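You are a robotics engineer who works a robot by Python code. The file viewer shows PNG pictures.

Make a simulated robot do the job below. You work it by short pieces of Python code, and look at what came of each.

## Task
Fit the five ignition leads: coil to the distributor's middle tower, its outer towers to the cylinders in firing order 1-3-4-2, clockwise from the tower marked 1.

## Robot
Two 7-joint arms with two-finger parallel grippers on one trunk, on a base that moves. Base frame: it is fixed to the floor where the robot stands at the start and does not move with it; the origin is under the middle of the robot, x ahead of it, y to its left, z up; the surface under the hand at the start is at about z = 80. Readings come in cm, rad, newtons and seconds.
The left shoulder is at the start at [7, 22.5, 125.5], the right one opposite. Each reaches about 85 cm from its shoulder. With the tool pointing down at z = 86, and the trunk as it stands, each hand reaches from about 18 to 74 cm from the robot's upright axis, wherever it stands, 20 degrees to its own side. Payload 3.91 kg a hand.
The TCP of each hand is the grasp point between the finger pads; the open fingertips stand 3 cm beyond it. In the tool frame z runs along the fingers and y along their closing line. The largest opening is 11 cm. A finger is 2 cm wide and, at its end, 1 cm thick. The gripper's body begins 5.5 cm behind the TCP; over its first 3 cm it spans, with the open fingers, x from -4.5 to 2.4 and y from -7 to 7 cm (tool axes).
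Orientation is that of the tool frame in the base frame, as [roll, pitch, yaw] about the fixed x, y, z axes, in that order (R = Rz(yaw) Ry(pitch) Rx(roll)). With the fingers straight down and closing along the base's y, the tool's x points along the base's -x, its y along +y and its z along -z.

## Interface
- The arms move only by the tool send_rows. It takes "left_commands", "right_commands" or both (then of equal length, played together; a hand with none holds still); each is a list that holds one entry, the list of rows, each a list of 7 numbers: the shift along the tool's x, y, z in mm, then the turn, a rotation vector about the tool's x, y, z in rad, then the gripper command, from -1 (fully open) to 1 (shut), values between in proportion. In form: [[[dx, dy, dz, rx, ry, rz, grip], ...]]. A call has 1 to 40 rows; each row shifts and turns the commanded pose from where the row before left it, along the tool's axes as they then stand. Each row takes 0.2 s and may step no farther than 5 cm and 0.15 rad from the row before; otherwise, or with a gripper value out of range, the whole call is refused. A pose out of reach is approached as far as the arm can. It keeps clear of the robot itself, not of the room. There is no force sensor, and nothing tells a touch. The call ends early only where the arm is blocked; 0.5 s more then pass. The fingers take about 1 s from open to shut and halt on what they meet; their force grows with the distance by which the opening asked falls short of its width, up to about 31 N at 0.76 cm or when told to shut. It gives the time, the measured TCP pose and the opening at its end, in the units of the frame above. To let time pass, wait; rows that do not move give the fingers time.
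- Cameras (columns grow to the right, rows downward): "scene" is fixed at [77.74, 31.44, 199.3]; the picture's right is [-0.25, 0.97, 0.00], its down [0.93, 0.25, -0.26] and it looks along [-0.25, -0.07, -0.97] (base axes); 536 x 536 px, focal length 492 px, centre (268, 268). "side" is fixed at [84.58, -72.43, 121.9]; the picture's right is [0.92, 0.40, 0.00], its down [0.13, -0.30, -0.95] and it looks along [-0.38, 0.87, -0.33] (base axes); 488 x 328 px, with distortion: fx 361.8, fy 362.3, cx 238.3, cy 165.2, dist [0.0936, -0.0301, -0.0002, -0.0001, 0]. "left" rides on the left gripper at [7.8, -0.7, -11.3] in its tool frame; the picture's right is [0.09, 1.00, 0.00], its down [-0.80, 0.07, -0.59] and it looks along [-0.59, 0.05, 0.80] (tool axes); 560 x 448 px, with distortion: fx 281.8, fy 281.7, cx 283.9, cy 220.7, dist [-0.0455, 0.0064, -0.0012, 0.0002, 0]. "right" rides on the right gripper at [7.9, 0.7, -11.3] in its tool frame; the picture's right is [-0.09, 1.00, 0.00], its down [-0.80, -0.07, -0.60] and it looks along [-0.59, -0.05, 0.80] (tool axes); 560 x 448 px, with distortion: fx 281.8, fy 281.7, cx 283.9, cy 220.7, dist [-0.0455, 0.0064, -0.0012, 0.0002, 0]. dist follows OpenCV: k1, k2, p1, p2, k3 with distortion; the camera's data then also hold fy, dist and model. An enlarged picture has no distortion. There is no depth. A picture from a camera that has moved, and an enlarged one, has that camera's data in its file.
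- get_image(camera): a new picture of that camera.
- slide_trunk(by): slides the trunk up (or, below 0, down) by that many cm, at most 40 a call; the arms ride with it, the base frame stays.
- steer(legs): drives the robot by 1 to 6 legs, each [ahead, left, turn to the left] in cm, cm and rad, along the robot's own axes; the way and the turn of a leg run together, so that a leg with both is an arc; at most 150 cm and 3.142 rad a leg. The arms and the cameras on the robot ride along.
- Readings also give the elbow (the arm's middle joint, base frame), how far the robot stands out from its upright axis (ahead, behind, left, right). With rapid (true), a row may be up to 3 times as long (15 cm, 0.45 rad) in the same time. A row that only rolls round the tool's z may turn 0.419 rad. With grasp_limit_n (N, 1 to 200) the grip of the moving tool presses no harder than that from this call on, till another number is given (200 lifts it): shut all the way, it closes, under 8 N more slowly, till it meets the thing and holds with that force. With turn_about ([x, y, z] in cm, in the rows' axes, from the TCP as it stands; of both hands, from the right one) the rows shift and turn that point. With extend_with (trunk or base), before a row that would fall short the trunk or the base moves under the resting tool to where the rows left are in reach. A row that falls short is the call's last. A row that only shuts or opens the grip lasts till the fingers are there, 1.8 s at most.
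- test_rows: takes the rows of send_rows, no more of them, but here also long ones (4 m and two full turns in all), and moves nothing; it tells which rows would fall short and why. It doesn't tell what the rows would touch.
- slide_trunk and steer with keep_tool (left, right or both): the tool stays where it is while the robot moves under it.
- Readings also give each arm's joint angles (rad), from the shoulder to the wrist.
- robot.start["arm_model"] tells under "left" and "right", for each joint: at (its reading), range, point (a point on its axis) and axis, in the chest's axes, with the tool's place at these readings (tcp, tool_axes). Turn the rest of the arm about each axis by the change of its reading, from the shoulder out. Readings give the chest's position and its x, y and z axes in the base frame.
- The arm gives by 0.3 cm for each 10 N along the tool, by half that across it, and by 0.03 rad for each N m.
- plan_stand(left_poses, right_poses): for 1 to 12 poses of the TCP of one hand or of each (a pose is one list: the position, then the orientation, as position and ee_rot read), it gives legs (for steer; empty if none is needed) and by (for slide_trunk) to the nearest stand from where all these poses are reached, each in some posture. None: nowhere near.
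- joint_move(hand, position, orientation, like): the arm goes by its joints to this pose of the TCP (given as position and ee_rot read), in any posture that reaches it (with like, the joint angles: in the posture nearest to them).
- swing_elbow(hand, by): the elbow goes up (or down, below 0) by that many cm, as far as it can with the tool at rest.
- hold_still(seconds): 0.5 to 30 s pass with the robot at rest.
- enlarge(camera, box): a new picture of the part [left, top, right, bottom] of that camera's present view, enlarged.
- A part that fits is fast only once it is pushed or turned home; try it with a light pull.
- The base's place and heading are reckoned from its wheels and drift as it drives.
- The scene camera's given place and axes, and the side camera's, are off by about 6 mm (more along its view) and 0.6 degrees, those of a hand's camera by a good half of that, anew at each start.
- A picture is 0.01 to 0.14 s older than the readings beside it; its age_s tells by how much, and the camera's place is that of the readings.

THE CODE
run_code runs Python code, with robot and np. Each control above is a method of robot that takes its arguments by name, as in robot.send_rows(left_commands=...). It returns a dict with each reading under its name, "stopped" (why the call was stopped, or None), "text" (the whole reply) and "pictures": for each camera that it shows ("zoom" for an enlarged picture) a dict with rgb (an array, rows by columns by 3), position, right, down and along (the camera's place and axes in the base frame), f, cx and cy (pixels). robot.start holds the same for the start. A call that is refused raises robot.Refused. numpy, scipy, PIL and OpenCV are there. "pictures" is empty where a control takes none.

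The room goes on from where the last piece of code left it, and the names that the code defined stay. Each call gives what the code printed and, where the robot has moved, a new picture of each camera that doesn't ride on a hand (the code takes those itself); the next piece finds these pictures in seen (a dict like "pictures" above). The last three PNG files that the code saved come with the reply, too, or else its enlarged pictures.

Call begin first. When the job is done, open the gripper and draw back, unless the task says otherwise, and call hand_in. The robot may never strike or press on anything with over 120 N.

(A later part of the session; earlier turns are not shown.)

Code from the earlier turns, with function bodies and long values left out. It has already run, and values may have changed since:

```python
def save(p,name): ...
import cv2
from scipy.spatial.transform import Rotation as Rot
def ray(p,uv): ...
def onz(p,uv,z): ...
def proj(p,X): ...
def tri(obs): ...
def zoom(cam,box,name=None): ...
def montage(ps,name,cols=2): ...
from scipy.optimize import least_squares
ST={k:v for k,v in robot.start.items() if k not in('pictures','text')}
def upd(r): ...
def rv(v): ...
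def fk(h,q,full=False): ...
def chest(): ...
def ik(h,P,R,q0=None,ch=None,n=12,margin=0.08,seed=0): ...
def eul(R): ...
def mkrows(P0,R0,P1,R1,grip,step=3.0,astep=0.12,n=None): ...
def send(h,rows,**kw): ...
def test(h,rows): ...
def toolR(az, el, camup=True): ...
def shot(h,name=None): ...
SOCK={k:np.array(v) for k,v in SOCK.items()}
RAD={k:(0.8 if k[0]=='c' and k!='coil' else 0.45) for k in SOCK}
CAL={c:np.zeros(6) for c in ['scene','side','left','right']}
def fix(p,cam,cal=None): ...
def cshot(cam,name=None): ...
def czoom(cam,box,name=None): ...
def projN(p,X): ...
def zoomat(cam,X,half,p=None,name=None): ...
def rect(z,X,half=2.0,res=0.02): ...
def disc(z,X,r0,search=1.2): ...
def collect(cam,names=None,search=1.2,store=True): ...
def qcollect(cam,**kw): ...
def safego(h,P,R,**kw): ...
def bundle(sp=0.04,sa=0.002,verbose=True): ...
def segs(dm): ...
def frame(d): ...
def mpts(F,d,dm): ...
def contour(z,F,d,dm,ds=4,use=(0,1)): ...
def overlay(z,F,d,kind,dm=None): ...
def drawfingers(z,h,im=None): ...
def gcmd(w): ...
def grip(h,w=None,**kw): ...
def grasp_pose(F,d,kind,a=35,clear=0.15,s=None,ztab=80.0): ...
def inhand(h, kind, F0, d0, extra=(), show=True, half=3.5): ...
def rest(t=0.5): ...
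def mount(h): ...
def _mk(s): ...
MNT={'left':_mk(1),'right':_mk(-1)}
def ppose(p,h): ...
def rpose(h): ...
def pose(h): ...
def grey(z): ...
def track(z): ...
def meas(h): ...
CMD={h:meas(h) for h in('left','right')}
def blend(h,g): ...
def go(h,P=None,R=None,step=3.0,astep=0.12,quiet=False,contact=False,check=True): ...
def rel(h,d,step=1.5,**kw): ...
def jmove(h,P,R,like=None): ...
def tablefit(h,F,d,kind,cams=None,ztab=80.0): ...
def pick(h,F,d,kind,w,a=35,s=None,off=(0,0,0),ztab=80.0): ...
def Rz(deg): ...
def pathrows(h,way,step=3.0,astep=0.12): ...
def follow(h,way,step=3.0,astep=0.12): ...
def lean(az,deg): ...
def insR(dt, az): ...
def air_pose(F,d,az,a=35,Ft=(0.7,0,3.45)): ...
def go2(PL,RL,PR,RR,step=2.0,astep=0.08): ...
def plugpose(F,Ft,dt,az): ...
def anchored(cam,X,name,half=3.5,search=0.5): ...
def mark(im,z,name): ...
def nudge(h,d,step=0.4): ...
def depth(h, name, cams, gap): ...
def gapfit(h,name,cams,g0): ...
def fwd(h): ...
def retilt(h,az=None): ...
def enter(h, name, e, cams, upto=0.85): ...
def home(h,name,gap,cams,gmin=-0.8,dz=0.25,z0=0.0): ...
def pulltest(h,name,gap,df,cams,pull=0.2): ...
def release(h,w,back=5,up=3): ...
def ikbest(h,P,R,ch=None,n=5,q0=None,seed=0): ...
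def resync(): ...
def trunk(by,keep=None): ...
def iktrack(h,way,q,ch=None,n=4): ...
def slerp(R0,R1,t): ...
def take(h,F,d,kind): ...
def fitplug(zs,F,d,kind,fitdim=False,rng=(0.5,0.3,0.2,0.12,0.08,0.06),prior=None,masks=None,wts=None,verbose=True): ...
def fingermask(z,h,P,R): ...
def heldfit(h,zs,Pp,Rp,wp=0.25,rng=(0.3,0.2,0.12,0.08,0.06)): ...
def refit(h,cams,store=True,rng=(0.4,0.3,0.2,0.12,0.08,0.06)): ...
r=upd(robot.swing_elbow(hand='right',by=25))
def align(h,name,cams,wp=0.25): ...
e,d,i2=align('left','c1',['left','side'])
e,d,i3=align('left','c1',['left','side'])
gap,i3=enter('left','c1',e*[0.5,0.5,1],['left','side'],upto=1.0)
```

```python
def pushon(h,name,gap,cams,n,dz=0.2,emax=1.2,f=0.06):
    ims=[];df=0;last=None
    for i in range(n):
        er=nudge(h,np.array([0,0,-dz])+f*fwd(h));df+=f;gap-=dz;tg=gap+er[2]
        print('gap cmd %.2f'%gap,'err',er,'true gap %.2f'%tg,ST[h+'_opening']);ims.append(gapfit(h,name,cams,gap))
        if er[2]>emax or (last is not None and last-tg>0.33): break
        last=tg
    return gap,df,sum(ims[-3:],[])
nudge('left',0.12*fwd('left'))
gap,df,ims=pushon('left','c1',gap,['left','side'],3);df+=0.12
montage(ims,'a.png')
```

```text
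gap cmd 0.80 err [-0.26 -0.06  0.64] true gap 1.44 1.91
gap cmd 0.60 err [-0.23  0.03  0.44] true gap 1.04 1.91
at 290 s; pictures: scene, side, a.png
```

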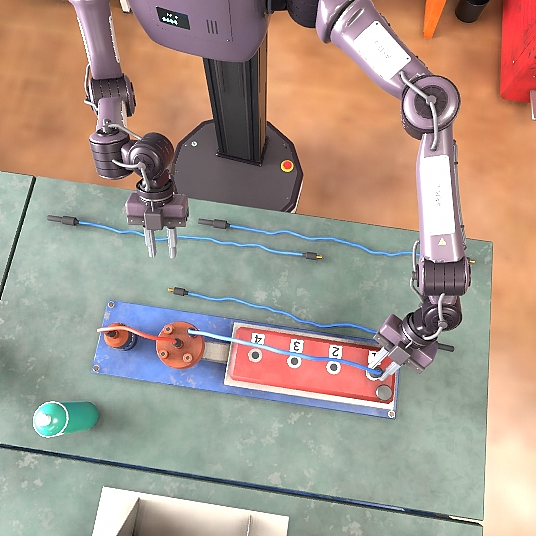

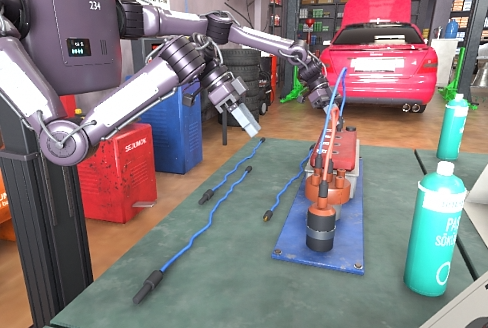

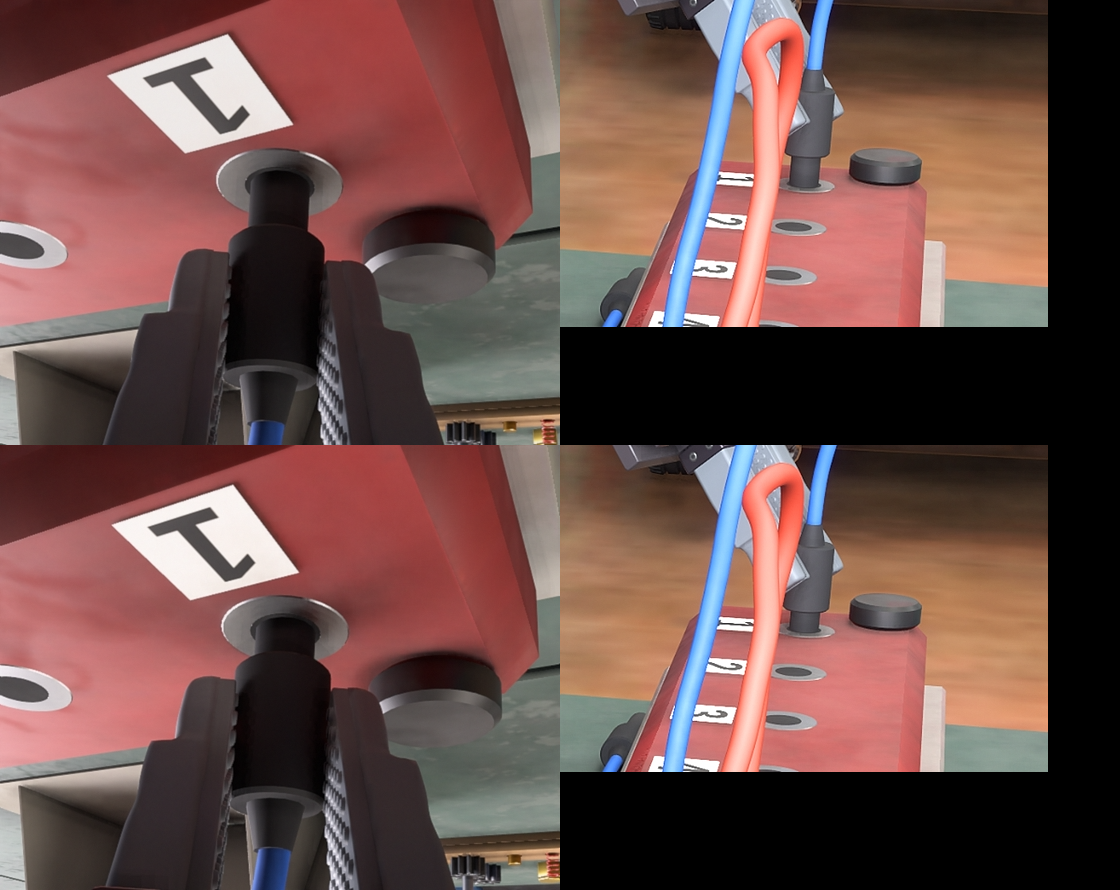

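```python
def sidez(name,ref=None,cam='side',up=3.0):
    # vertical shift of the plug seen by a fixed camera, against a reference picture
    z=zoomat(cam,SOCK[name]+[0,0,1],5);g=z['rgb'].astype(np.float32).mean(2)
    if ref is None: return z
    u,v=projN(z,SOCK[name]+[0,0,1.0]).astype(int);sc=z['f']/((SOCK[name]-z['position'])@z['along']);a=int(1.4*sc);b=int(0.45*sc)
    T=ref['rgb'].astype(np.float32).mean(2)[v-2*b:v+b,u-a//2:u+a]
    S_=g[v-2*b-15:v+b+15,u-a//2-5:u+a+5];up_=lambda x:cv2.resize(x,None,fx=4,fy=4,interpolation=cv2.INTER_CUBIC)
    s=cv2.matchTemplate(up_(S_),up_(T),cv2.TM_CCOEFF_NORMED);j,i=np.unravel_index(s.argmax(),s.shape);return -(j/4-15)/sc
ref=sidez('c1')
gap,df2,ims=pushon('left','c1',gap,['left','side'],2,dz=0.25);df+=df2;print('moved up by',sidez('c1',ref))
i1=pulltest('left','c1',gap-1.0,df,['left','side'],pull=0.25);print('moved up by',sidez('c1',ref))
montage(ims[-2:]+i1,'a.png')
```

```text
gap cmd 0.35 err [-0.37  0.09  0.37] true gap 0.72 1.91
gap cmd 0.10 err [-0.25  0.03  0.3 ] true gap 0.40 1.91
moved up by -0.5373329598079498
pull [ 0.09 -0.12 -0.81]
neutral [ 0.02 -0.06 -0.22]
moved up by -0.1953938035665272
at 295 s; pictures: scene, side, a.png
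```

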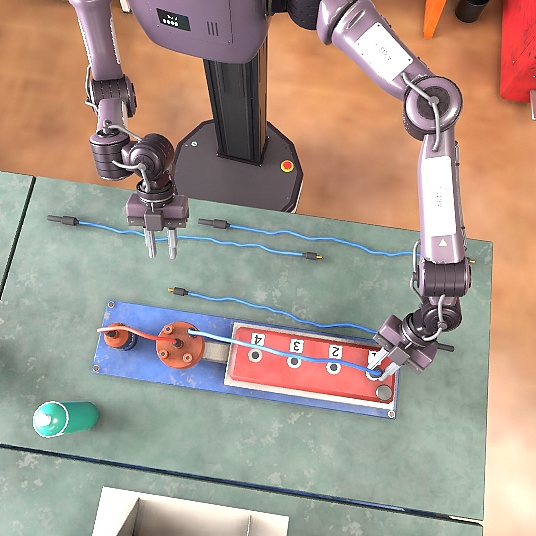

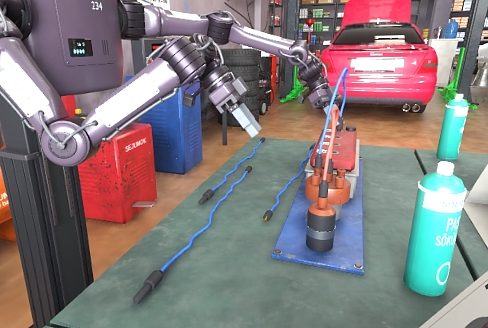

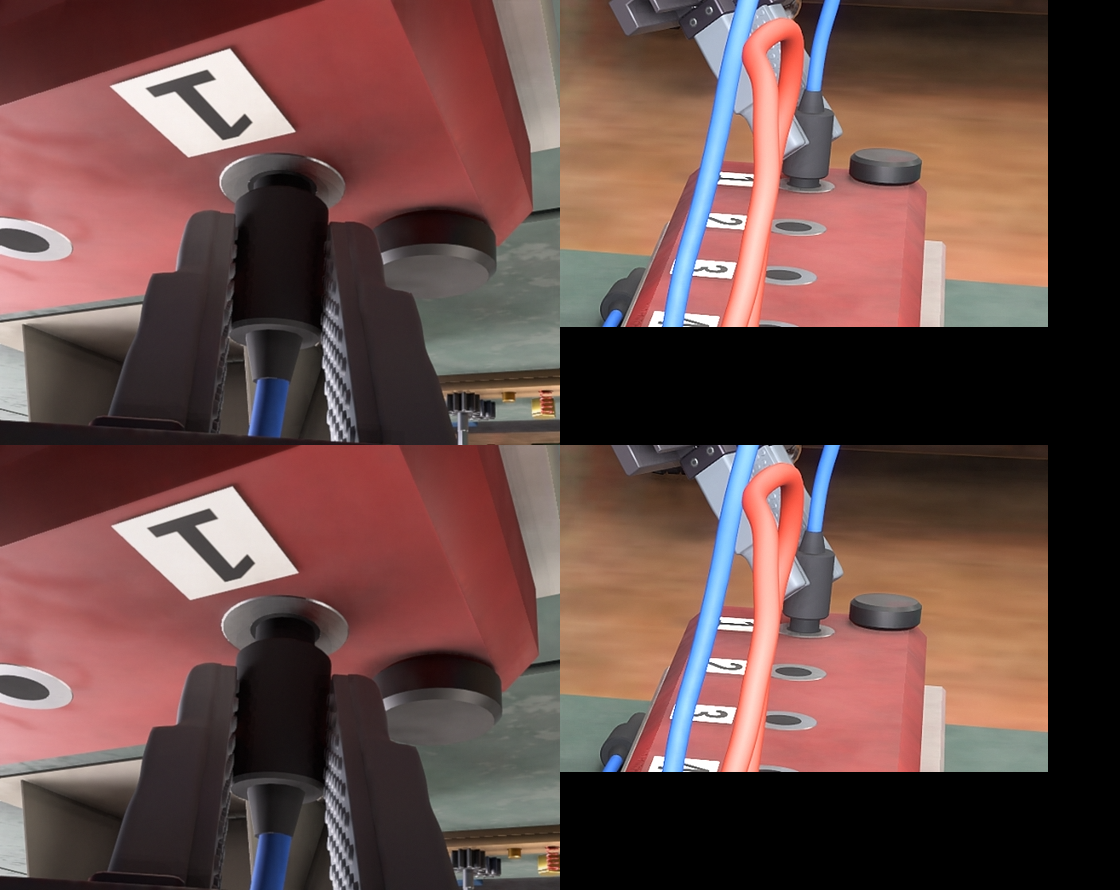

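```python
gap=1.0;df=0;ims=[]
for g in (0.5,0.1,-0.15,-0.4,-0.6,-0.8):
    f=0.04;er=nudge('left',np.array([0,0,g-gap])+f*fwd('left'));df+=f;gap=g
    print('gap cmd %.2f'%gap,'err',er,'true gap %.2f'%(gap+er[2]));ims.append(gapfit('left','c1',['left','side'],gap))
montage(sum(ims[-3:],[]),'a.png')
```

```text
gap cmd 0.50 err [-0.09 -0.08  0.3 ] true gap 0.80
gap cmd 0.10 err [-0.12  0.01  0.63] true gap 0.73
gap cmd -0.15 err [-0.23  0.01  0.54] true gap 0.39
gap cmd -0.40 err [-0.27  0.04  0.46] true gap 0.06
gap cmd -0.60 err [-0.3   0.01  0.54] true gap -0.06
gap cmd -0.80 err [-0.34  0.03  0.73] true gap -0.07
at 302 s; pictures: scene, side, a.png
```

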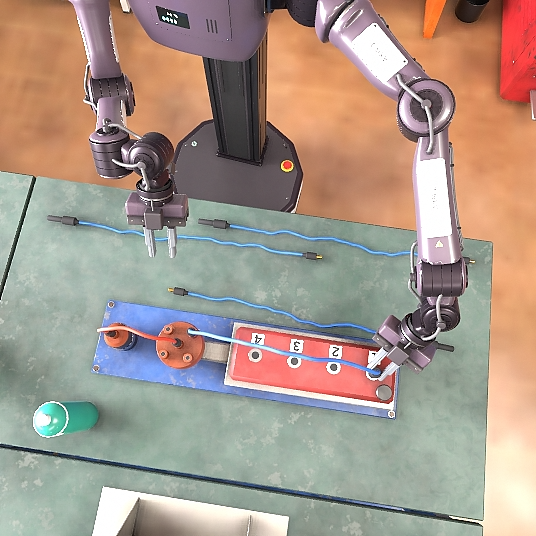

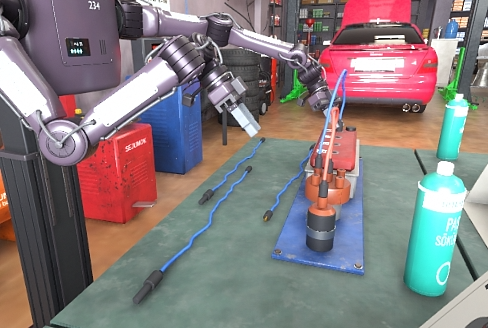

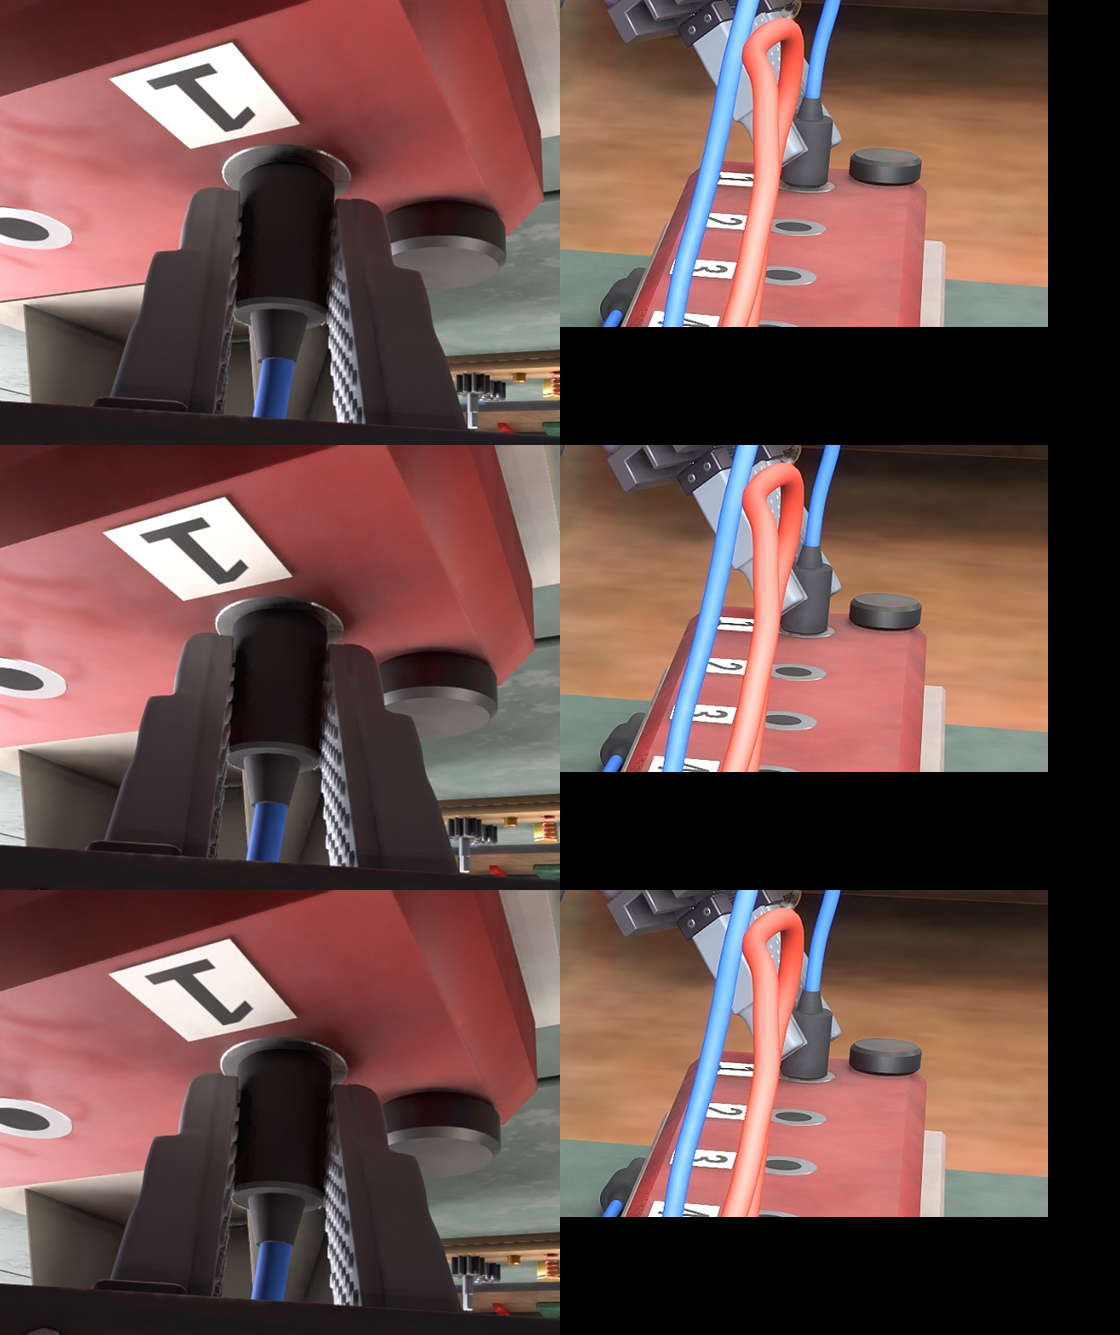

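```python
ref=sidez('c1')
i1=pulltest('left','c1',gap+0.05,df,['left','side'],pull=0.2);print('moved up by',sidez('c1',ref))
release('left',3.6,8,5)
go('left',[50,52,106])
montage(i1+[zoomat('side',[70,30,102],22),zoomat('scene',[66,32,98],30)],'a.png')
```

```text
pull [ 0.07 -0.01 -0.24]
neutral [ 0.06 -0.01 -0.04]
moved up by -0.0
left opening 3.62
left cmd [ 58.54  57.18 100.76] err [-0.04 -0.08 -0.06] aerr [-0.07  0.11 -0.22] q [ 1.72  1.3  -1.98  1.07 -0.74  0.53  1.13] open 3.62
left cmd [ 50.  52. 106.] err [-0.13 -0.04 -0.07] aerr [-0.01  0.11 -0.17] q [ 1.87  1.67 -1.83  1.59 -1.    0.28  1.15] open 3.62
at 310 s; pictures: scene, side, a.png
```

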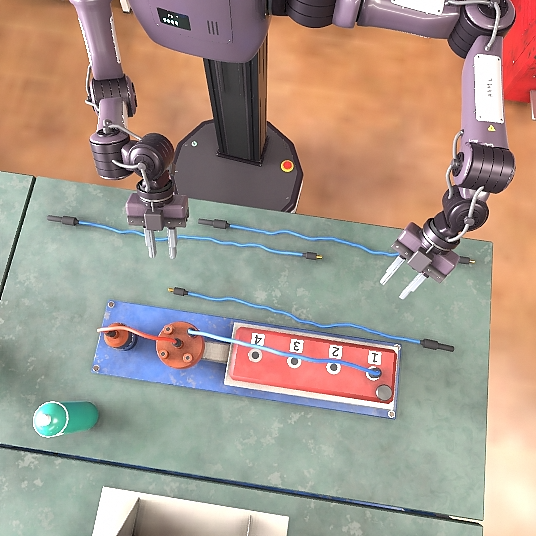

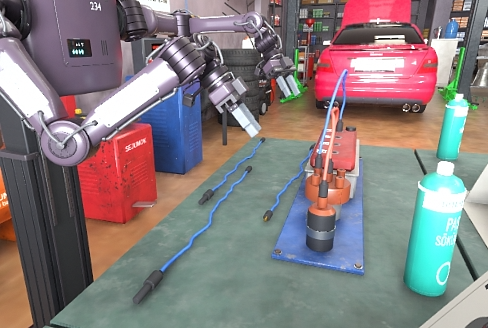

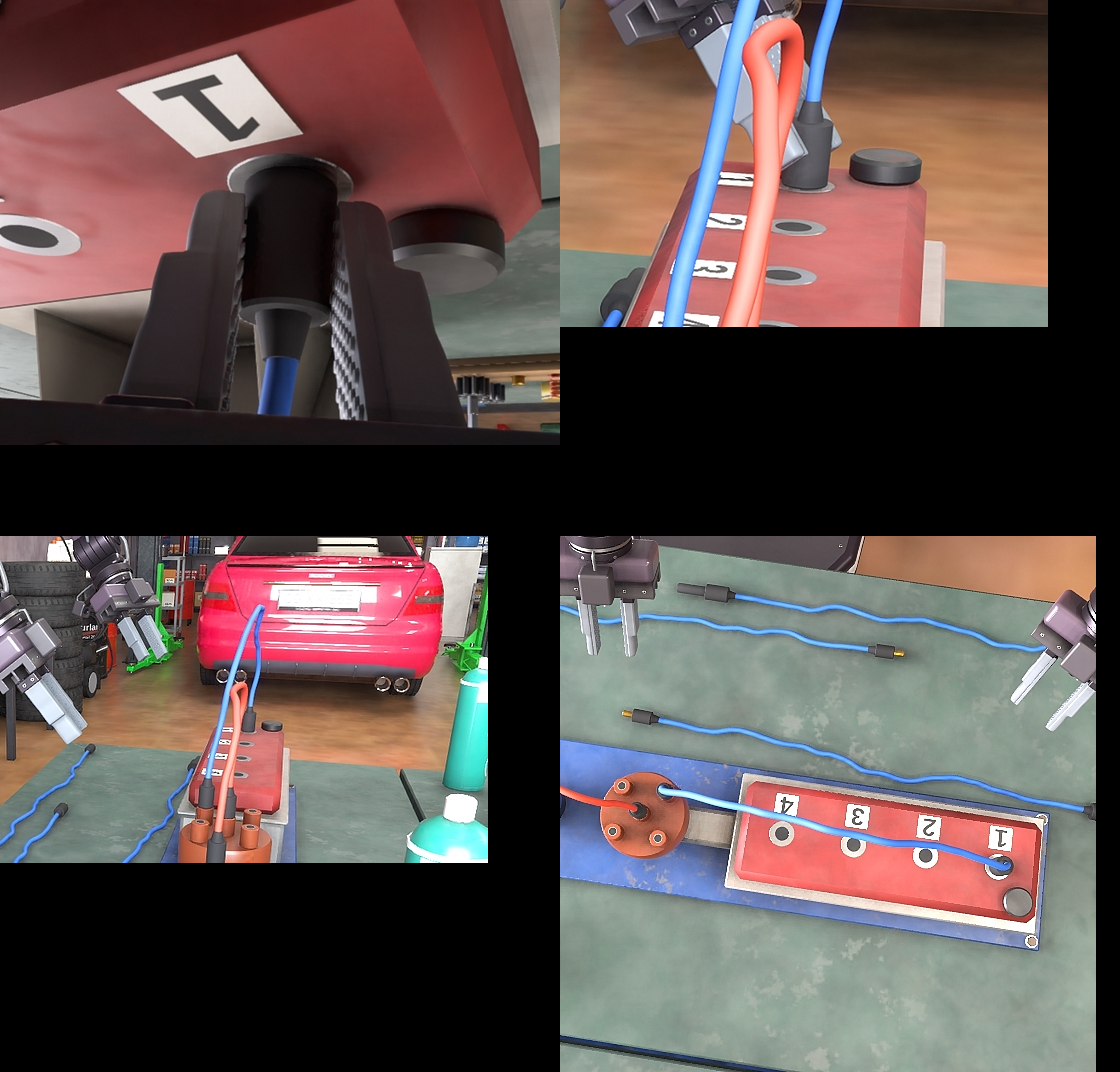

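```python
p0=dict(position=np.array([22.92,1.64,119.54]),right=np.array([0.0863,0.9962,-0.0014]),down=np.array([0.8018,-0.0686,0.5935]),along=np.array([0.5912,-0.0524,-0.8048]),f=281.8,fy=281.7,cx=283.9,cy=220.7,dist=np.array([-0.0455,0.0064,-0.0012,0.0002,0]))
p1=dict(p0,position=np.array([25.94,37.72,123.17]),right=np.array([-0.0885,0.9961,-0.0014]),down=np.array([0.8015,0.0721,0.5938]),along=np.array([0.5915,0.0514,-0.8047]))
print('feet',tri([(p0,(500,20)),(p1,(62,46))]),onz(p0,(168,88),0),onz(p0,(495,20),0),onz(p1,(390,35),0))
print('base front',[onz(p0,uv,15) for uv in[(208,5),(245,28),(262,31),(303,26),(335,2)]])
S=cshot('scene');D_=cshot('side')
print('base outline',[onz(S,uv,15) for uv in[(170,172),(177,143),(200,123),(283,133),(301,157),(302,187),(297,210)]])
print('can top',tri([(S,(43,419)),(D_,(446,163))]),'foot',onz(D_,(425,285),80))
zb=czoom('side',[0,150,200,328]);zc=czoom('scene',[150,100,320,230])
montage([zb,zc],'a.png')
```

```text
feet (array([26.86, 18.  , 94.38]), [2.64, 2.64]) [ 41.76 -46.28   0.  ] [29.01 76.19  0.  ] [27.68 77.22  0.  ]
base front [array([ 17.75, -20.93,  15.  ]), array([ 24.64, -10.8 ,  15.  ]), array([25.91, -5.64, 15.  ]), array([25.7 ,  7.17, 15.  ]), array([20.39, 16.98, 15.  ])]
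base outline [array([  1.77, -27.88,  15.  ]), array([-11.47, -28.99,  15.  ]), array([-22.78, -22.41,  15.  ]), array([-27.08,  12.38,  15.  ]), array([-18.28,  22.22,  15.  ]), array([-5.41, 25.73, 15.  ]), array([ 4.76, 26.1 , 15.  ])]
can top (array([ 92.28,  -7.45, 102.84]), [0.14, 0.14]) foot [92.68 -7.56 80.  ]
at 310 s; pictures: a.png
```

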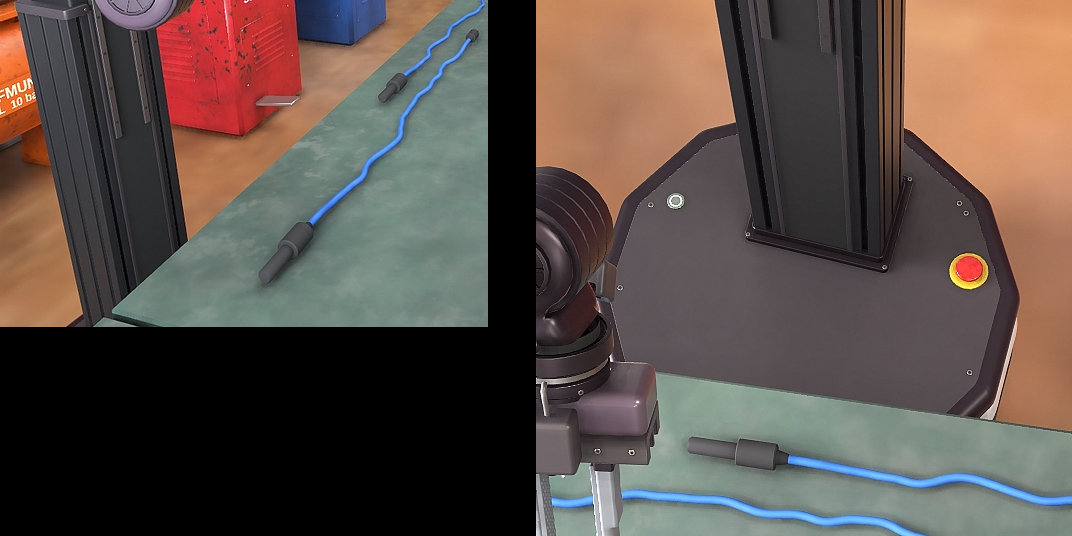

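```python
def stand(x,y,hd,z): return (np.array([x,y,z])+Rz(hd)@[0.45,0,0],Rz(hd))
Ftp=np.array([0.45,0,3.72]);dtp=np.array([0.574,0,0.819]);Ftb=np.array([0.8,0,3.7])
def show(tag,h,P,R,ch,n=5):
    s=ikbest(h,P,R,ch,n);print(tag,*([x for a in s[:2] for x in a] or ['NONE']))
for (x,y,hd) in[(1,18,35),(1,14,38)]:
  for z in(118,):
    ch=stand(x,y,hd,z);print('stand',x,y,hd,z)
    show('t3','right',*plugpose(SOCK['t3'],Ftp,dtp,115),ch);show('t3 high','right',*plugpose(SOCK['t3']+[0,0,18],Ftp,dtp,115),ch)
    show('t4','right',*plugpose(SOCK['t4'],Ftp,dtp,115),ch)
    show('c3','left',*plugpose(SOCK['c3'],Ftb,dtp,-10),ch);show('c4','left',*plugpose(SOCK['c4'],Ftb,dtp,-15),ch)
  ch=stand(x,y,hd,124)
  show('A','right',*grasp_pose([41.4,36.1,80.9],[-0.1,1,0],'pin'),ch);show('B','right',*grasp_pose([33.1,73.5,80.9],[-0.1,1,0],'pin'),ch)
```

```text
stand 1 18 35 118
t3 [-1.04  2.29  0.17  0.99 -0.01  1.28  1.12] [ 47.59  -4.3  126.53] 0.11 [ 1.42  0.8  -2.37  0.23  1.42  1.73  2.44] [ 49.19  -0.98 113.34] 0.05
t3 high [-0.75  2.35  0.03  0.89  0.48  1.58  1.71] [ 45.    -4.95 132.12] 0.22 [ 1.95  0.88 -2.46  0.51  1.19  1.95  2.49] [ 48.38  -3.78 124.  ] 0.05
t4 [ 1.43  0.89 -2.37  0.26  1.29  1.77  2.25] [ 48.72  -3.77 113.89] 0.18 [-1.04  2.24  0.11  0.92 -0.    1.36  1.05] [ 47.28  -5.97 125.81] 0.12
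c3 NONE
c4 NONE
A [ 0.77  1.14 -1.6   1.94 -0.09  0.   -2.26] [ 43.11 -12.52 113.68] 0.57 [ 0.15  1.03 -0.83  1.93 -0.4  -0.04 -2.46] [ 37.37 -14.73 107.71] 0.54
B [ 0.98 -0.11 -1.57  0.86 -0.26 -0.13 -2.07] [ 37.    21.79 107.47] 0.3 [ 0.47 -0.38 -0.43  0.84 -0.39 -0.53  2.94] [ 24.57  21.41 100.34] 0.02
stand 1 14 38 118
t3 [ 1.85  0.84 -2.38  0.71 -1.18  1.17  0.2 ] [ 49.99  -3.83 122.41] 0.19 [-1.    2.28  0.16  1.04 -0.04  1.23  1.14] [ 48.38  -6.48 127.05] 0.15
t3 high [-0.71  2.35 -0.02  0.93  0.55  1.52  1.81] [ 45.74  -6.94 132.66] 0.21 [ 1.95  0.89 -2.47  0.52  1.29  1.94  2.62] [ 49.4   -5.53 124.  ] 0.07
t4 [-0.97  2.22  0.08  0.99 -0.02  1.3   1.07] [ 47.98  -8.32 126.66] 0.18 [ 1.42  0.9  -2.36  0.27  1.42  1.75  2.41] [ 49.72  -5.47 113.72] 0.05
c3 NONE
c4 NONE
A [ 0.77  1.09 -1.58  1.91 -0.08 -0.06 -2.22] [ 44.94 -13.07 112.76] 0.6 [ 0.18  0.97 -0.83  1.9  -0.4  -0.1  -2.44] [ 38.95 -15.53 106.39] 0.56
B [ 1.01 -0.22 -1.59  0.62 -0.25 -0.04 -2.02] [ 34.57  22.3  108.78] 0.18
at 310 s; pictures: none, as the robot has not moved
```

```python
for (x,y,hd) in[(3,0,50),(4,-10,50),(4,-10,65),(5,-20,45)]:
  for z in(124,):
    ch=stand(x,y,hd,z);print('stand',x,y,hd,z)
    show(' t3','right',*plugpose(SOCK['t3'],Ftp,dtp,115),ch);show(' t3 high','right',*plugpose(SOCK['t3']+[0,0,18],Ftp,dtp,115),ch)
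    show(' t4','right',*plugpose(SOCK['t4'],Ftp,dtp,115),ch)
    show(' hold','left',*plugpose([44,24,104],Ftb,dtp,0),ch,3)
```

```text
stand 3 0 50 124
 t3 [ 1.7   1.11 -2.06  0.99 -1.01  0.81  0.49] [ 54.52 -14.46 125.07] 0.45 [-1.01  2.19  0.13  1.18  0.01  0.98  1.26] [ 53.83 -12.53 131.65] 0.14
 t3 high [-0.61  2.22  0.21  1.17 -0.7   1.18  0.91] [ 50.86 -15.01 138.09] 0.34 [ 2.25  0.98 -2.41  0.95 -1.33  1.01  0.42] [ 52.95 -13.38 134.11] 0.13
 t4 [ 1.74  1.19 -2.11  0.98 -1.08  0.84  0.36] [ 53.95 -17.   125.18] 0.38 [-0.91  2.1   0.04  1.19 -0.08  1.03  1.12] [ 53.29 -15.57 131.73] 0.24
 hold [ 1.97  0.14 -1.76  1.86 -0.93 -0.13  2.46] [  6.5   42.52 135.4 ] 0.53
stand 4 -10 50 124
 t3 [ 1.64  0.88 -2.01  0.87 -0.92  0.8   0.66] [ 55.97 -17.63 124.59] 0.54 [ 0.9   0.07  0.83  1.06  0.06 -1.9  -1.79] [ 44.11  -2.82 106.48] 0.11
 t3 high [ 2.1   0.79 -2.29  0.86 -1.17  1.02  0.66] [ 54.21 -17.19 134.06] 0.27 [-0.82  2.36  0.39  1.09 -0.5   1.14  1.2 ] [ 52.74 -19.2  137.65] 0.2
 t4 [ 1.67  1.01 -2.03  0.96 -0.97  0.8   0.57] [ 55.9  -21.6  124.89] 0.5 [-1.1   2.27  0.2   1.13  0.08  0.96  1.38] [ 55.13 -19.62 131.23] 0.05
 hold [ 1.96  0.36 -1.84  1.82 -0.85 -0.04  2.21] [  1.93  35.96 134.43] 0.62
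stand 4 -10 65 124
 t3 [ 1.69  1.37 -1.96  1.1  -1.03  0.68  0.57] [ 57.18 -18.38 124.15] 0.44 [-0.73  1.97 -0.02  1.26 -0.25  0.88  1.14] [ 56.56 -16.61 131.21] 0.42
 t3 high [-0.28  2.09 -0.06  1.25 -0.78  1.06  0.95] [ 53.78 -18.79 137.63] 0.48
 t4 [-0.46  1.85 -0.18  1.27 -0.5   0.89  0.88] [ 56.04 -20.66 130.14] 0.69 [ 1.7   1.48 -1.94  1.11 -1.12  0.68  0.44] [ 56.44 -21.58 123.84] 0.35
 hold [ 1.88  0.03 -1.75  1.56 -0.84  0.05  2.07] [ -0.05  31.32 133.05] 0.43
stand 5 -20 45 124
 t3 [ 1.12  0.09  0.73  0.5  -0.47 -1.57 -1.18] [ 48.27 -14.44 112.37] 0.44 [ 1.56  0.37 -2.26  0.43 -0.59  1.07  1.02] [ 52.85 -17.47 122.53] 0.3
 t3 high [ 1.51  0.07  0.41  0.36  0.9  -1.81 -2.22] [ 49.25 -11.91 124.23] 0.2 [ 1.9   0.35 -2.41  0.48 -0.79  1.27  1.03] [ 51.87 -17.88 132.03] 0.16
 t4 [ 1.6   0.54 -2.1   0.6  -0.83  0.94  0.76] [ 54.8 -22.2 123.7] 0.47 [ 1.12  0.05  0.61  0.62  0.8  -1.7  -2.35] [ 47.41 -13.25 112.52] 0.31
 hold [ 1.92  0.64 -1.87  1.76 -0.86  0.05  1.96] [ -0.63  29.24 132.24] 0.61
at 310 s; pictures: none, as the robot has not moved
```

```python
ODO=[np.eye(3),np.zeros(3)]   # world = ODO[0] @ odometry + ODO[1]
def fix(p,cam,cal=None):
    c=CAL[cam] if cal is None else cal
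    M=np.c_[p['right'],p['down'],p['along']];U,_,Vt=np.linalg.svd(M);M=U@Vt;o=np.array(p['position'],float)
    q=dict(p);q['raw']={k:p[k] for k in('position','right','down','along')};q['cam']=cam
    if cam in('left','right'): M=ODO[0]@M;o=ODO[0]@o+ODO[1]
    q['position']=o+M@c[:3];q['right'],q['down'],q['along']=(M@rv(c[3:])).T
    return q
def ppose(p,h):
    raw=p.get('raw',p);M=np.c_[raw['right'],raw['down'],raw['along']];U,_,Vt=np.linalg.svd(M);R=U@Vt@MNT[h][1].T
    return ODO[0]@(np.array(raw['position'])-R@MNT[h][0])+ODO[1],ODO[0]@R
def rpose(h): return ODO[0]@np.array(ST[h+'_position'],float)+ODO[1], ODO[0]@Rot.from_euler('xyz',ST[h+'_ee_rot']).as_matrix()
def chest(): return ODO[0]@np.array(ST['chest position'])+ODO[1],ODO[0]@np.array(ST['chest axes']).T
def jmove(h,P,R,like=None):
    P=np.array(P,float);kw={} if like is None else {'like':[float(x) for x in like]}
    r=upd(robot.joint_move(hand=h,position=[float(x) for x in ODO[0].T@(P-ODO[1])],orientation=eul(ODO[0].T@R),**kw))
    CMD[h]=(P,R);print(h,'err',meas(h)[0]-P,'q',np.array(ST[h+'_joint angles']),'elbow',ST[h+'_elbow']);blend(h,0.5);return r
def base():
    x,y,t=ST['robot x, y, heading'];p=ODO[0]@[x,y,0]+ODO[1];return p[0],p[1],np.degrees(t+np.arctan2(ODO[0][1,0],ODO[0][0,0]))
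def drive(x,y,hd,keep=None,order='ts'):
    # straight shift and turn on the spot, as separate legs
    bx,by,bh=base();kw={} if keep is None else {'keep_tool':keep};dt_=float(np.radians(hd-bh))
    d=Rz(bh if order=='st' else hd).T@[x-bx,y-by,0];s=[float(d[0]),float(d[1]),0.0];t=[0.0,0.0,dt_]
    legs=[l for l in([s,t] if order=='st' else [t,s]) if np.hypot(l[0],l[1])>0.3 or abs(l[2])>0.005]
    r=upd(robot.steer(legs=legs,**kw));resync();print('base',np.array(base()),[CMD[h][0] for h in CMD]);return r
go('right',[48,-8,110],toolR(15,52,False))
jmove('right',[46,-14,110],toolR(15,55,False),[2.06,1.3,-1.93,2.26,-1.04,-0.13,2.08])
go('left',[46,30,108],toolR(-25,55,False))
r=drive(3,-6,50,order='st');print(r['text'])
```

```text
NOT RUN: right hand would fall short: row 4 (row 4: the arm would meet the robot's body; short by 3.6 cm and 0.017 rad; another posture of the arm reaches the last pose; with extend_with the robot looks for a place from which the rows are in reach)
Traceback (most recent call last):
  File "code69", line 27, in <module>
    go('right',[48,-8,110],toolR(15,52,False))
    ~~^^^^^^^^^^^^^^^^^^^^^^^^^^^^^^^^^^^^^^^^
  File "code25", line 12, in go
    if 'every row is in reach' not in t: print('NOT RUN:',t);raise RuntimeError('out of reach')
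                                                             ^^^^^^^^^^^^^^^^^^^^^^^^^^^^^^^^^^
RuntimeError: out of reach
at 310 s; pictures: scene, side
```

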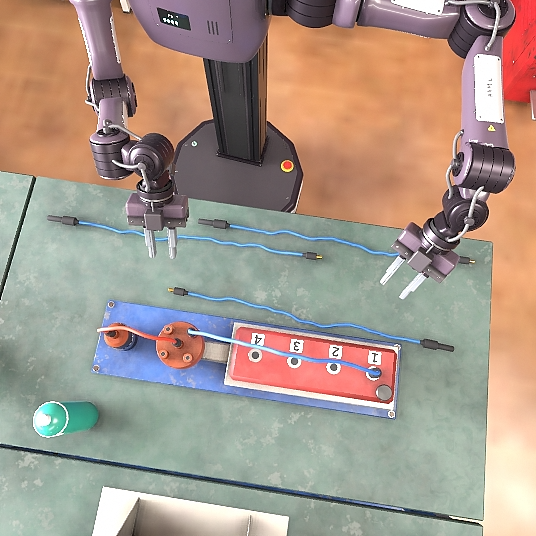

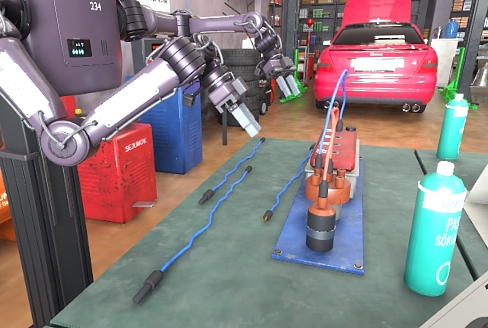

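```python
go('right',[54,-14,107],toolR(15,52,False))
jmove('right',[50,-16,109],toolR(20,55,False),[2.06,1.1,-1.93,2.1,-1.04,-0.13,2.2])
go('left',[46,30,108],toolR(-25,55,False))
r=drive(3,-6,50,order='st');print(r['text'])
```

```text
NOT RUN: right hand would fall short: row 4, 5 (row 4: the arm would meet the robot's body; short by 0.6 cm and 0.0 rad; another posture of the arm reaches the last pose; with extend_with the robot looks for a place from which the rows are in reach)
Traceback (most recent call last):
  File "code70", line 2, in <module>
    go('right',[54,-14,107],toolR(15,52,False))
    ~~^^^^^^^^^^^^^^^^^^^^^^^^^^^^^^^^^^^^^^^^^
  File "code25", line 12, in go
    if 'every row is in reach' not in t: print('NOT RUN:',t);raise RuntimeError('out of reach')
                                                             ^^^^^^^^^^^^^^^^^^^^^^^^^^^^^^^^^^
RuntimeError: out of reach
at 310 s; pictures: scene, side
```

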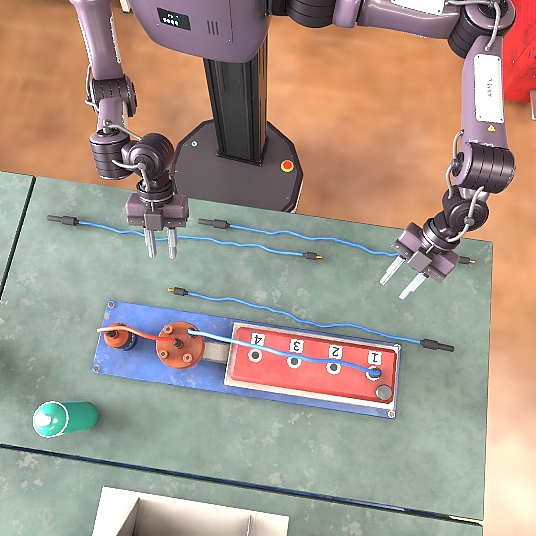

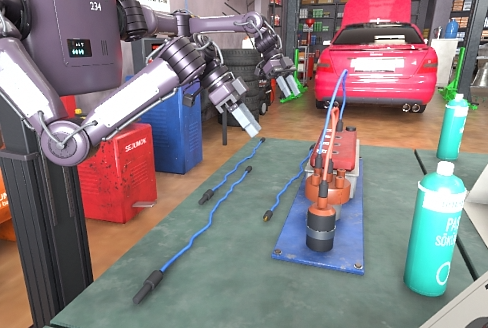

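```python
go('right',[55,-8,103],toolR(20,50,False))
def jpath(h,q1):
    q0=np.array(ST[h+'_joint angles']);c,Rc=chest()
    for t in np.linspace(0,1,6): P,R=fk(h,q0+(np.array(q1)-q0)*t);print('  ',Rc@P+c,Rc@R[:,2])
s=ik('right',[50,-16,107],toolR(20,55,False),q0=np.array([1.9,1.1,-1.93,2.1,-1.04,-0.13,2.2]),n=1);print(s);jpath('right',s[0][0])
```

```text
right cmd [ 55.  -8. 103.] err [ 0.07  0.16 -0.07] aerr [-0.08  0.28  0.01] q [ 0.17 -0.16 -0.13  2.01 -0.42 -1.52  0.19] open 3.05
[(array([ 1.92,  1.02, -1.89,  2.18, -1.02, -0.29,  2.33]), array([ 23.56, -46.91, 132.32]), 0.3340083611645679)]
   [ 54.73  -8.14 102.96] [ 0.6   0.22 -0.77]
   [ 55.95   2.76 118.26] [ 0.83  0.38 -0.41]
   [ 51.14  10.23 121.46] [ 0.77  0.58 -0.27]
   [ 49.19   8.82 115.88] [ 0.67  0.61 -0.42]
   [ 50.56  -1.71 109.85] [ 0.63  0.43 -0.65]
   [ 50. -16. 107.] [ 0.54  0.2  -0.82]
at 313 s; pictures: scene, side
```

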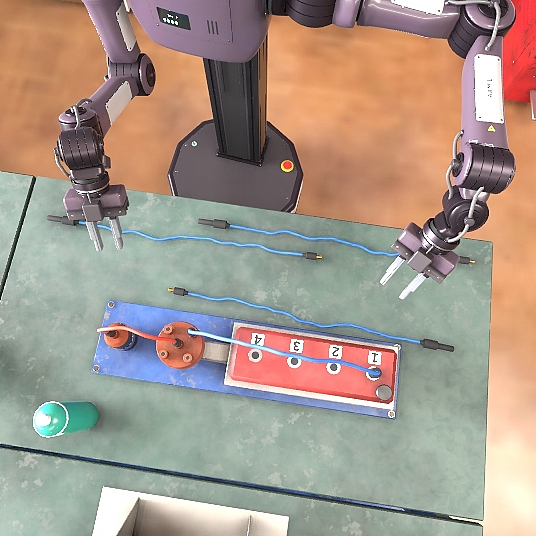

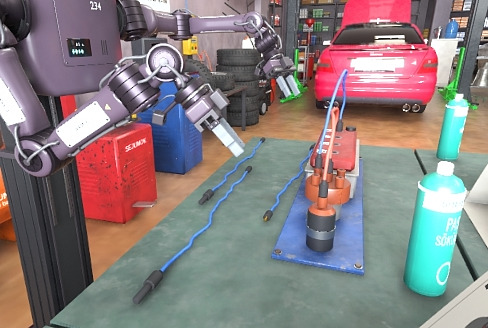

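```python
jmove('right',[50,-16,107],toolR(20,55,False),s[0][0])
go('left',[46,30,108],toolR(-25,55,False))
r=drive(3,-6,50,order='st');print(r['text'])
```

```text
right err [-0.09  0.03 -0.02] q [ 1.86  1.03 -1.81  2.19 -1.05 -0.32  2.32] elbow [23.48, -47.28, 131.39]
left cmd [ 46.  30. 108.] err [ 0.15 -0.08 -0.13] aerr [-0.39  0.07  0.17] q [ 1.92  1.58 -1.82  2.24 -1.06 -0.09  1.78] open 3.62
base [ 2.77 -5.67 49.39] [array([ 10.53,  48.64, 107.86]), array([ 47.85,  21.45, 107.13])]
time_s: 322.5
left_position: [10.5, 48.69, 107.88]
left_ee_rot: [3.138, 0.61, -2.72]
left_opening: 3.62
left_joint angles: [1.922, 1.585, -1.82, 2.239, -1.056, -0.079, 1.778]
left_elbow: [-31.35, 34.97, 127.32]
right_position: [47.87, 21.72, 107.0]
right_ee_rot: [-3.137, 0.607, -1.931]
right_opening: 3.05
right_joint angles: [1.857, 1.031, -1.813, 2.189, -1.056, -0.316, 2.32]
right_elbow: [54.22, -18.82, 131.44]
trunk travel left (down, up): [-76.7, 17.3]
robot x, y, heading: [2.77, -5.67, 0.864]
stands out: [53.1, 26.5, 59.4, 53.9]
chest position: [3.35, -5.5, 127.19]
chest axes: [[0.6525, 0.7578, -0.0031], [-0.7578, 0.6525, -0.0012], [0.0011, 0.0031, 1.0]]
at 323 s; pictures: scene, side
```

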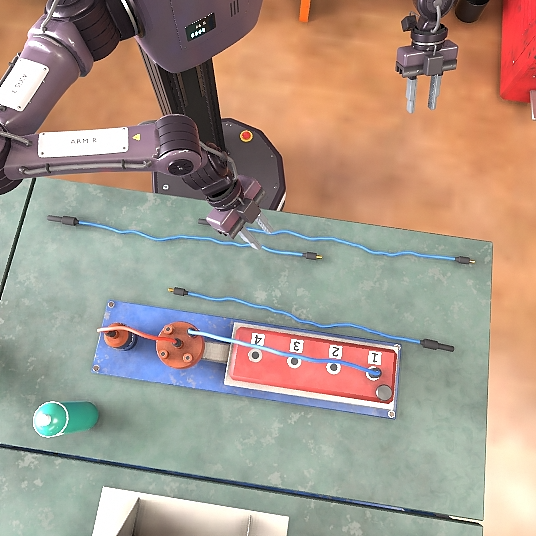

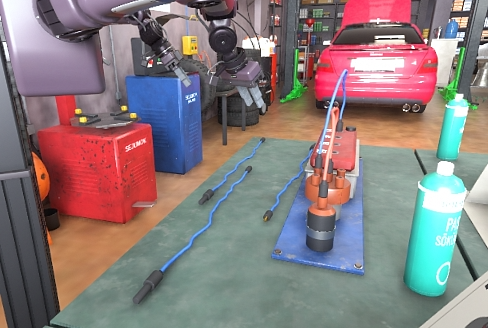

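```python
def sight(cam,names,search=1.5):
    p=cshot(cam);out=[];ims=[]
    for k in names:
        X=SOCK[k];u,v=projN(p,X)
        if v>235: continue
        z=zoomat(cam,X,3.5,p)
        if z is None: continue
        Xc,r_,e,sc,im=disc(z,X,RAD[k],search);ok=abs(r_/RAD[k]-1)<0.12 and e<0.02 and sc>0.3
        print('  ',cam,k,Xc-X,'' if ok else 'BAD');ims.append(cv2.resize(im,(140,140)))
        if ok: out.append((k,z['position'],(Xc-z['position'])/np.linalg.norm(Xc-z['position'])))
    return out,ims
def anchor(views):
    c0=np.array([68,22,92.]);n=len(views)
    def f(x):
        R=rv([0,0,x[2]]);res=[]
        for i,vw in enumerate(views):
            for k,o,d in vw:
                o2=R@(o-c0)+c0+[x[0],x[1],0]+x[3+3*i:6+3*i];res+=list(np.cross(R@d,SOCK[k]-o2)/0.03)
        return np.r_[res,x[3:]/0.08,x[2]/0.02]
    o=least_squares(f,np.zeros(3+3*n));x=o.x;R=rv([0,0,x[2]]);t=c0+[x[0],x[1],0]-R@c0
    print('anchor shift',x[:2],'turn deg %.2f'%np.degrees(x[2]),'rms %.2f'%np.sqrt(np.mean(o.fun**2)),x[3:])
    ODO[0],ODO[1]=R@ODO[0],R@ODO[1]+t
    for h in CMD: CMD[h]=(R@CMD[h][0]+t,R@CMD[h][1])
free=['t2','t3','t4','c4','c3','c2'];V=[];ims=[]
for P,R in[([56,24,105],toolR(25,62,False)),([58,15,104],toolR(15,60,False))]:
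    go('right',P,R);v,im=sight('right',free);V.append(v);ims+=im
anchor(V);montage(ims,'a.png',6);print(base())
```

```text
right cmd [ 56.  24. 105.] err [-0.01  0.16 -0.22] aerr [ 0.15  0.07 -0.16] q [ 1.77  0.68 -1.77  1.73 -1.42 -0.35  3.02] open 3.05
   right t2 [ 0.32 -0.95  0.  ] 
   right t3 [ 0.41 -1.    0.  ] 
   right t4 [ 0.34 -1.05  0.  ] BAD
   right c4 [ 0.57 -0.79  0.  ] BAD
   right c3 [-0.41 -0.72  0.  ] BAD
   right c2 [ 0.76 -0.94  0.  ] 
NOT RUN: right hand would fall short: row 1, 2, 3 (row 1: joint 5, 7 at its end (1 is at the shoulder); short by 2.1 cm and 0.052 rad; another posture of the arm reaches the last pose; with extend_with the robot looks for a place from which the rows are in reach)
Traceback (most recent call last):
  File "code73", line 27, in <module>
    go('right',P,R);v,im=sight('right',free);V.append(v);ims+=im
    ~~^^^^^^^^^^^^^
  File "code25", line 12, in go
    if 'every row is in reach' not in t: print('NOT RUN:',t);raise RuntimeError('out of reach')
                                                             ^^^^^^^^^^^^^^^^^^^^^^^^^^^^^^^^^^
RuntimeError: out of reach
at 326 s; pictures: scene, side, 1203_zoom.png, 1204_zoom.png, 1205_zoom.png
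```

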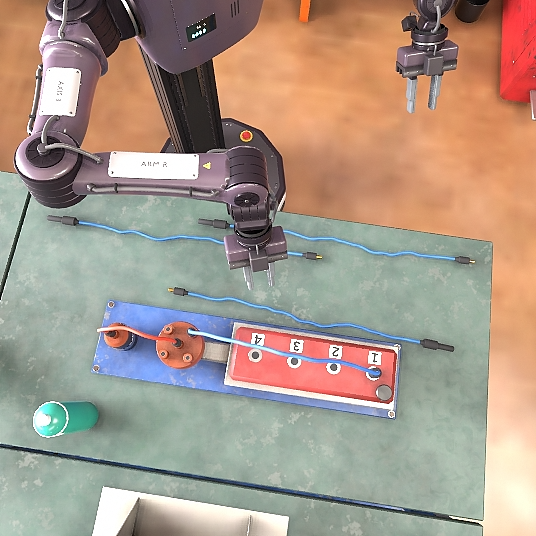

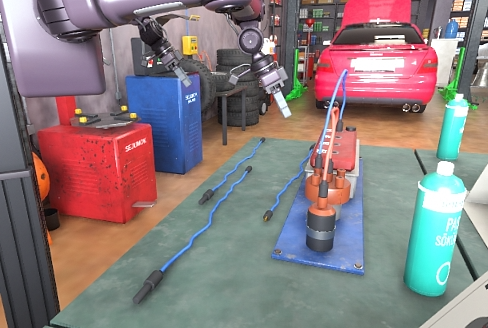

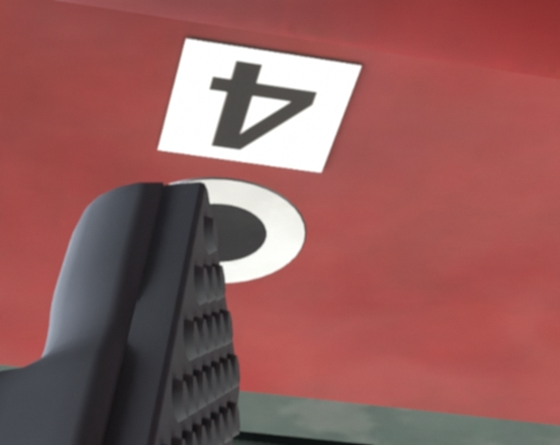

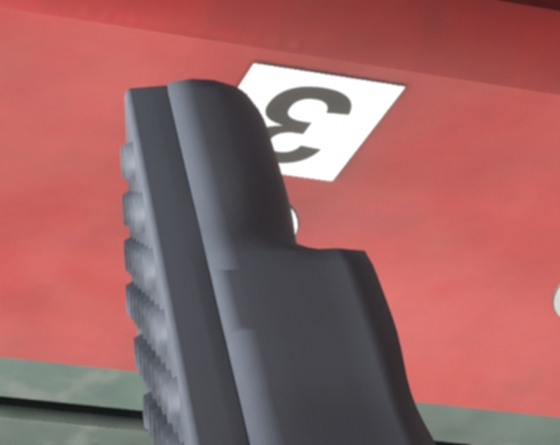

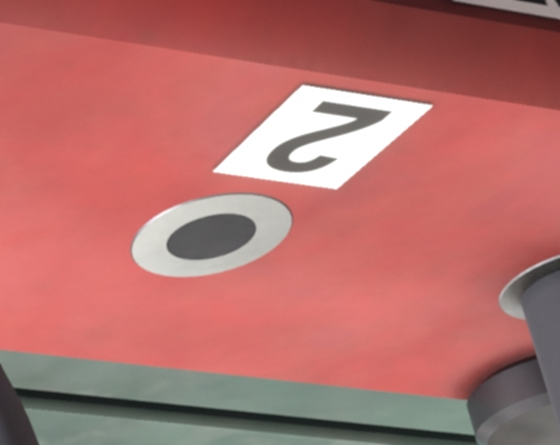

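```python
go('right',[60,24,103],toolR(40,50,False));v,im=sight('right',free);V.append(v);ims+=im
anchor(V);montage(ims,'a.png',6);print(base())
FA,dA,i1=tablefit('scene',[41.4,36.1,80.9],[-0.1,1,0],'pin',cams=['scene'])
PgR,RgR=grasp_pose(FA,dA,'pin',35)
print(ikbest('right',PgR,RgR,None,4));print(ikbest('right',[43,28,103],RgR,None,4))
```

```text
right cmd [ 60.  24. 103.] err [ 0.07  0.19 -0.1 ] aerr [-0.    0.15  0.08] q [ 1.73  0.9  -1.86  1.84 -1.03 -0.56  2.57] open 3.05
   right t3 [ 0.38 -0.79  0.  ] 
   right c4 [ 0.57 -0.7   0.  ] 
   right c3 [ 0.68 -0.68  0.  ] 
   right c2 [ 0.79 -0.69  0.  ] 
anchor shift [-0.49  0.81] turn deg 0.73 rms 0.43 [-0.01  0.1  -0.    0.01 -0.1  -0.02]
(np.float64(2.6394202240176696), np.float64(-5.690732674719154), np.float64(50.119918305970984))
pin F [41.77 35.71 80.9 ] d [-0.105, 0.994, -0.0] med res 0.001 [157]
[(array([ 0.56,  0.7 , -1.16,  1.55, -0.22, -0.21, -2.29]), array([ 47.21, -16.16, 106.89]), 0.71), (array([ 0.03, -0.25,  0.23,  1.48, -0.82, -0.74,  2.83]), array([21.34, -8.34, 97.91]), 0.15)]
[(array([ 0.51,  0.89, -0.62,  2.08, -0.8 , -0.4 , -1.92]), array([ 49.28, -21.19, 110.54]), 0.44)]
at 327 s; pictures: scene, side, a.png
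```

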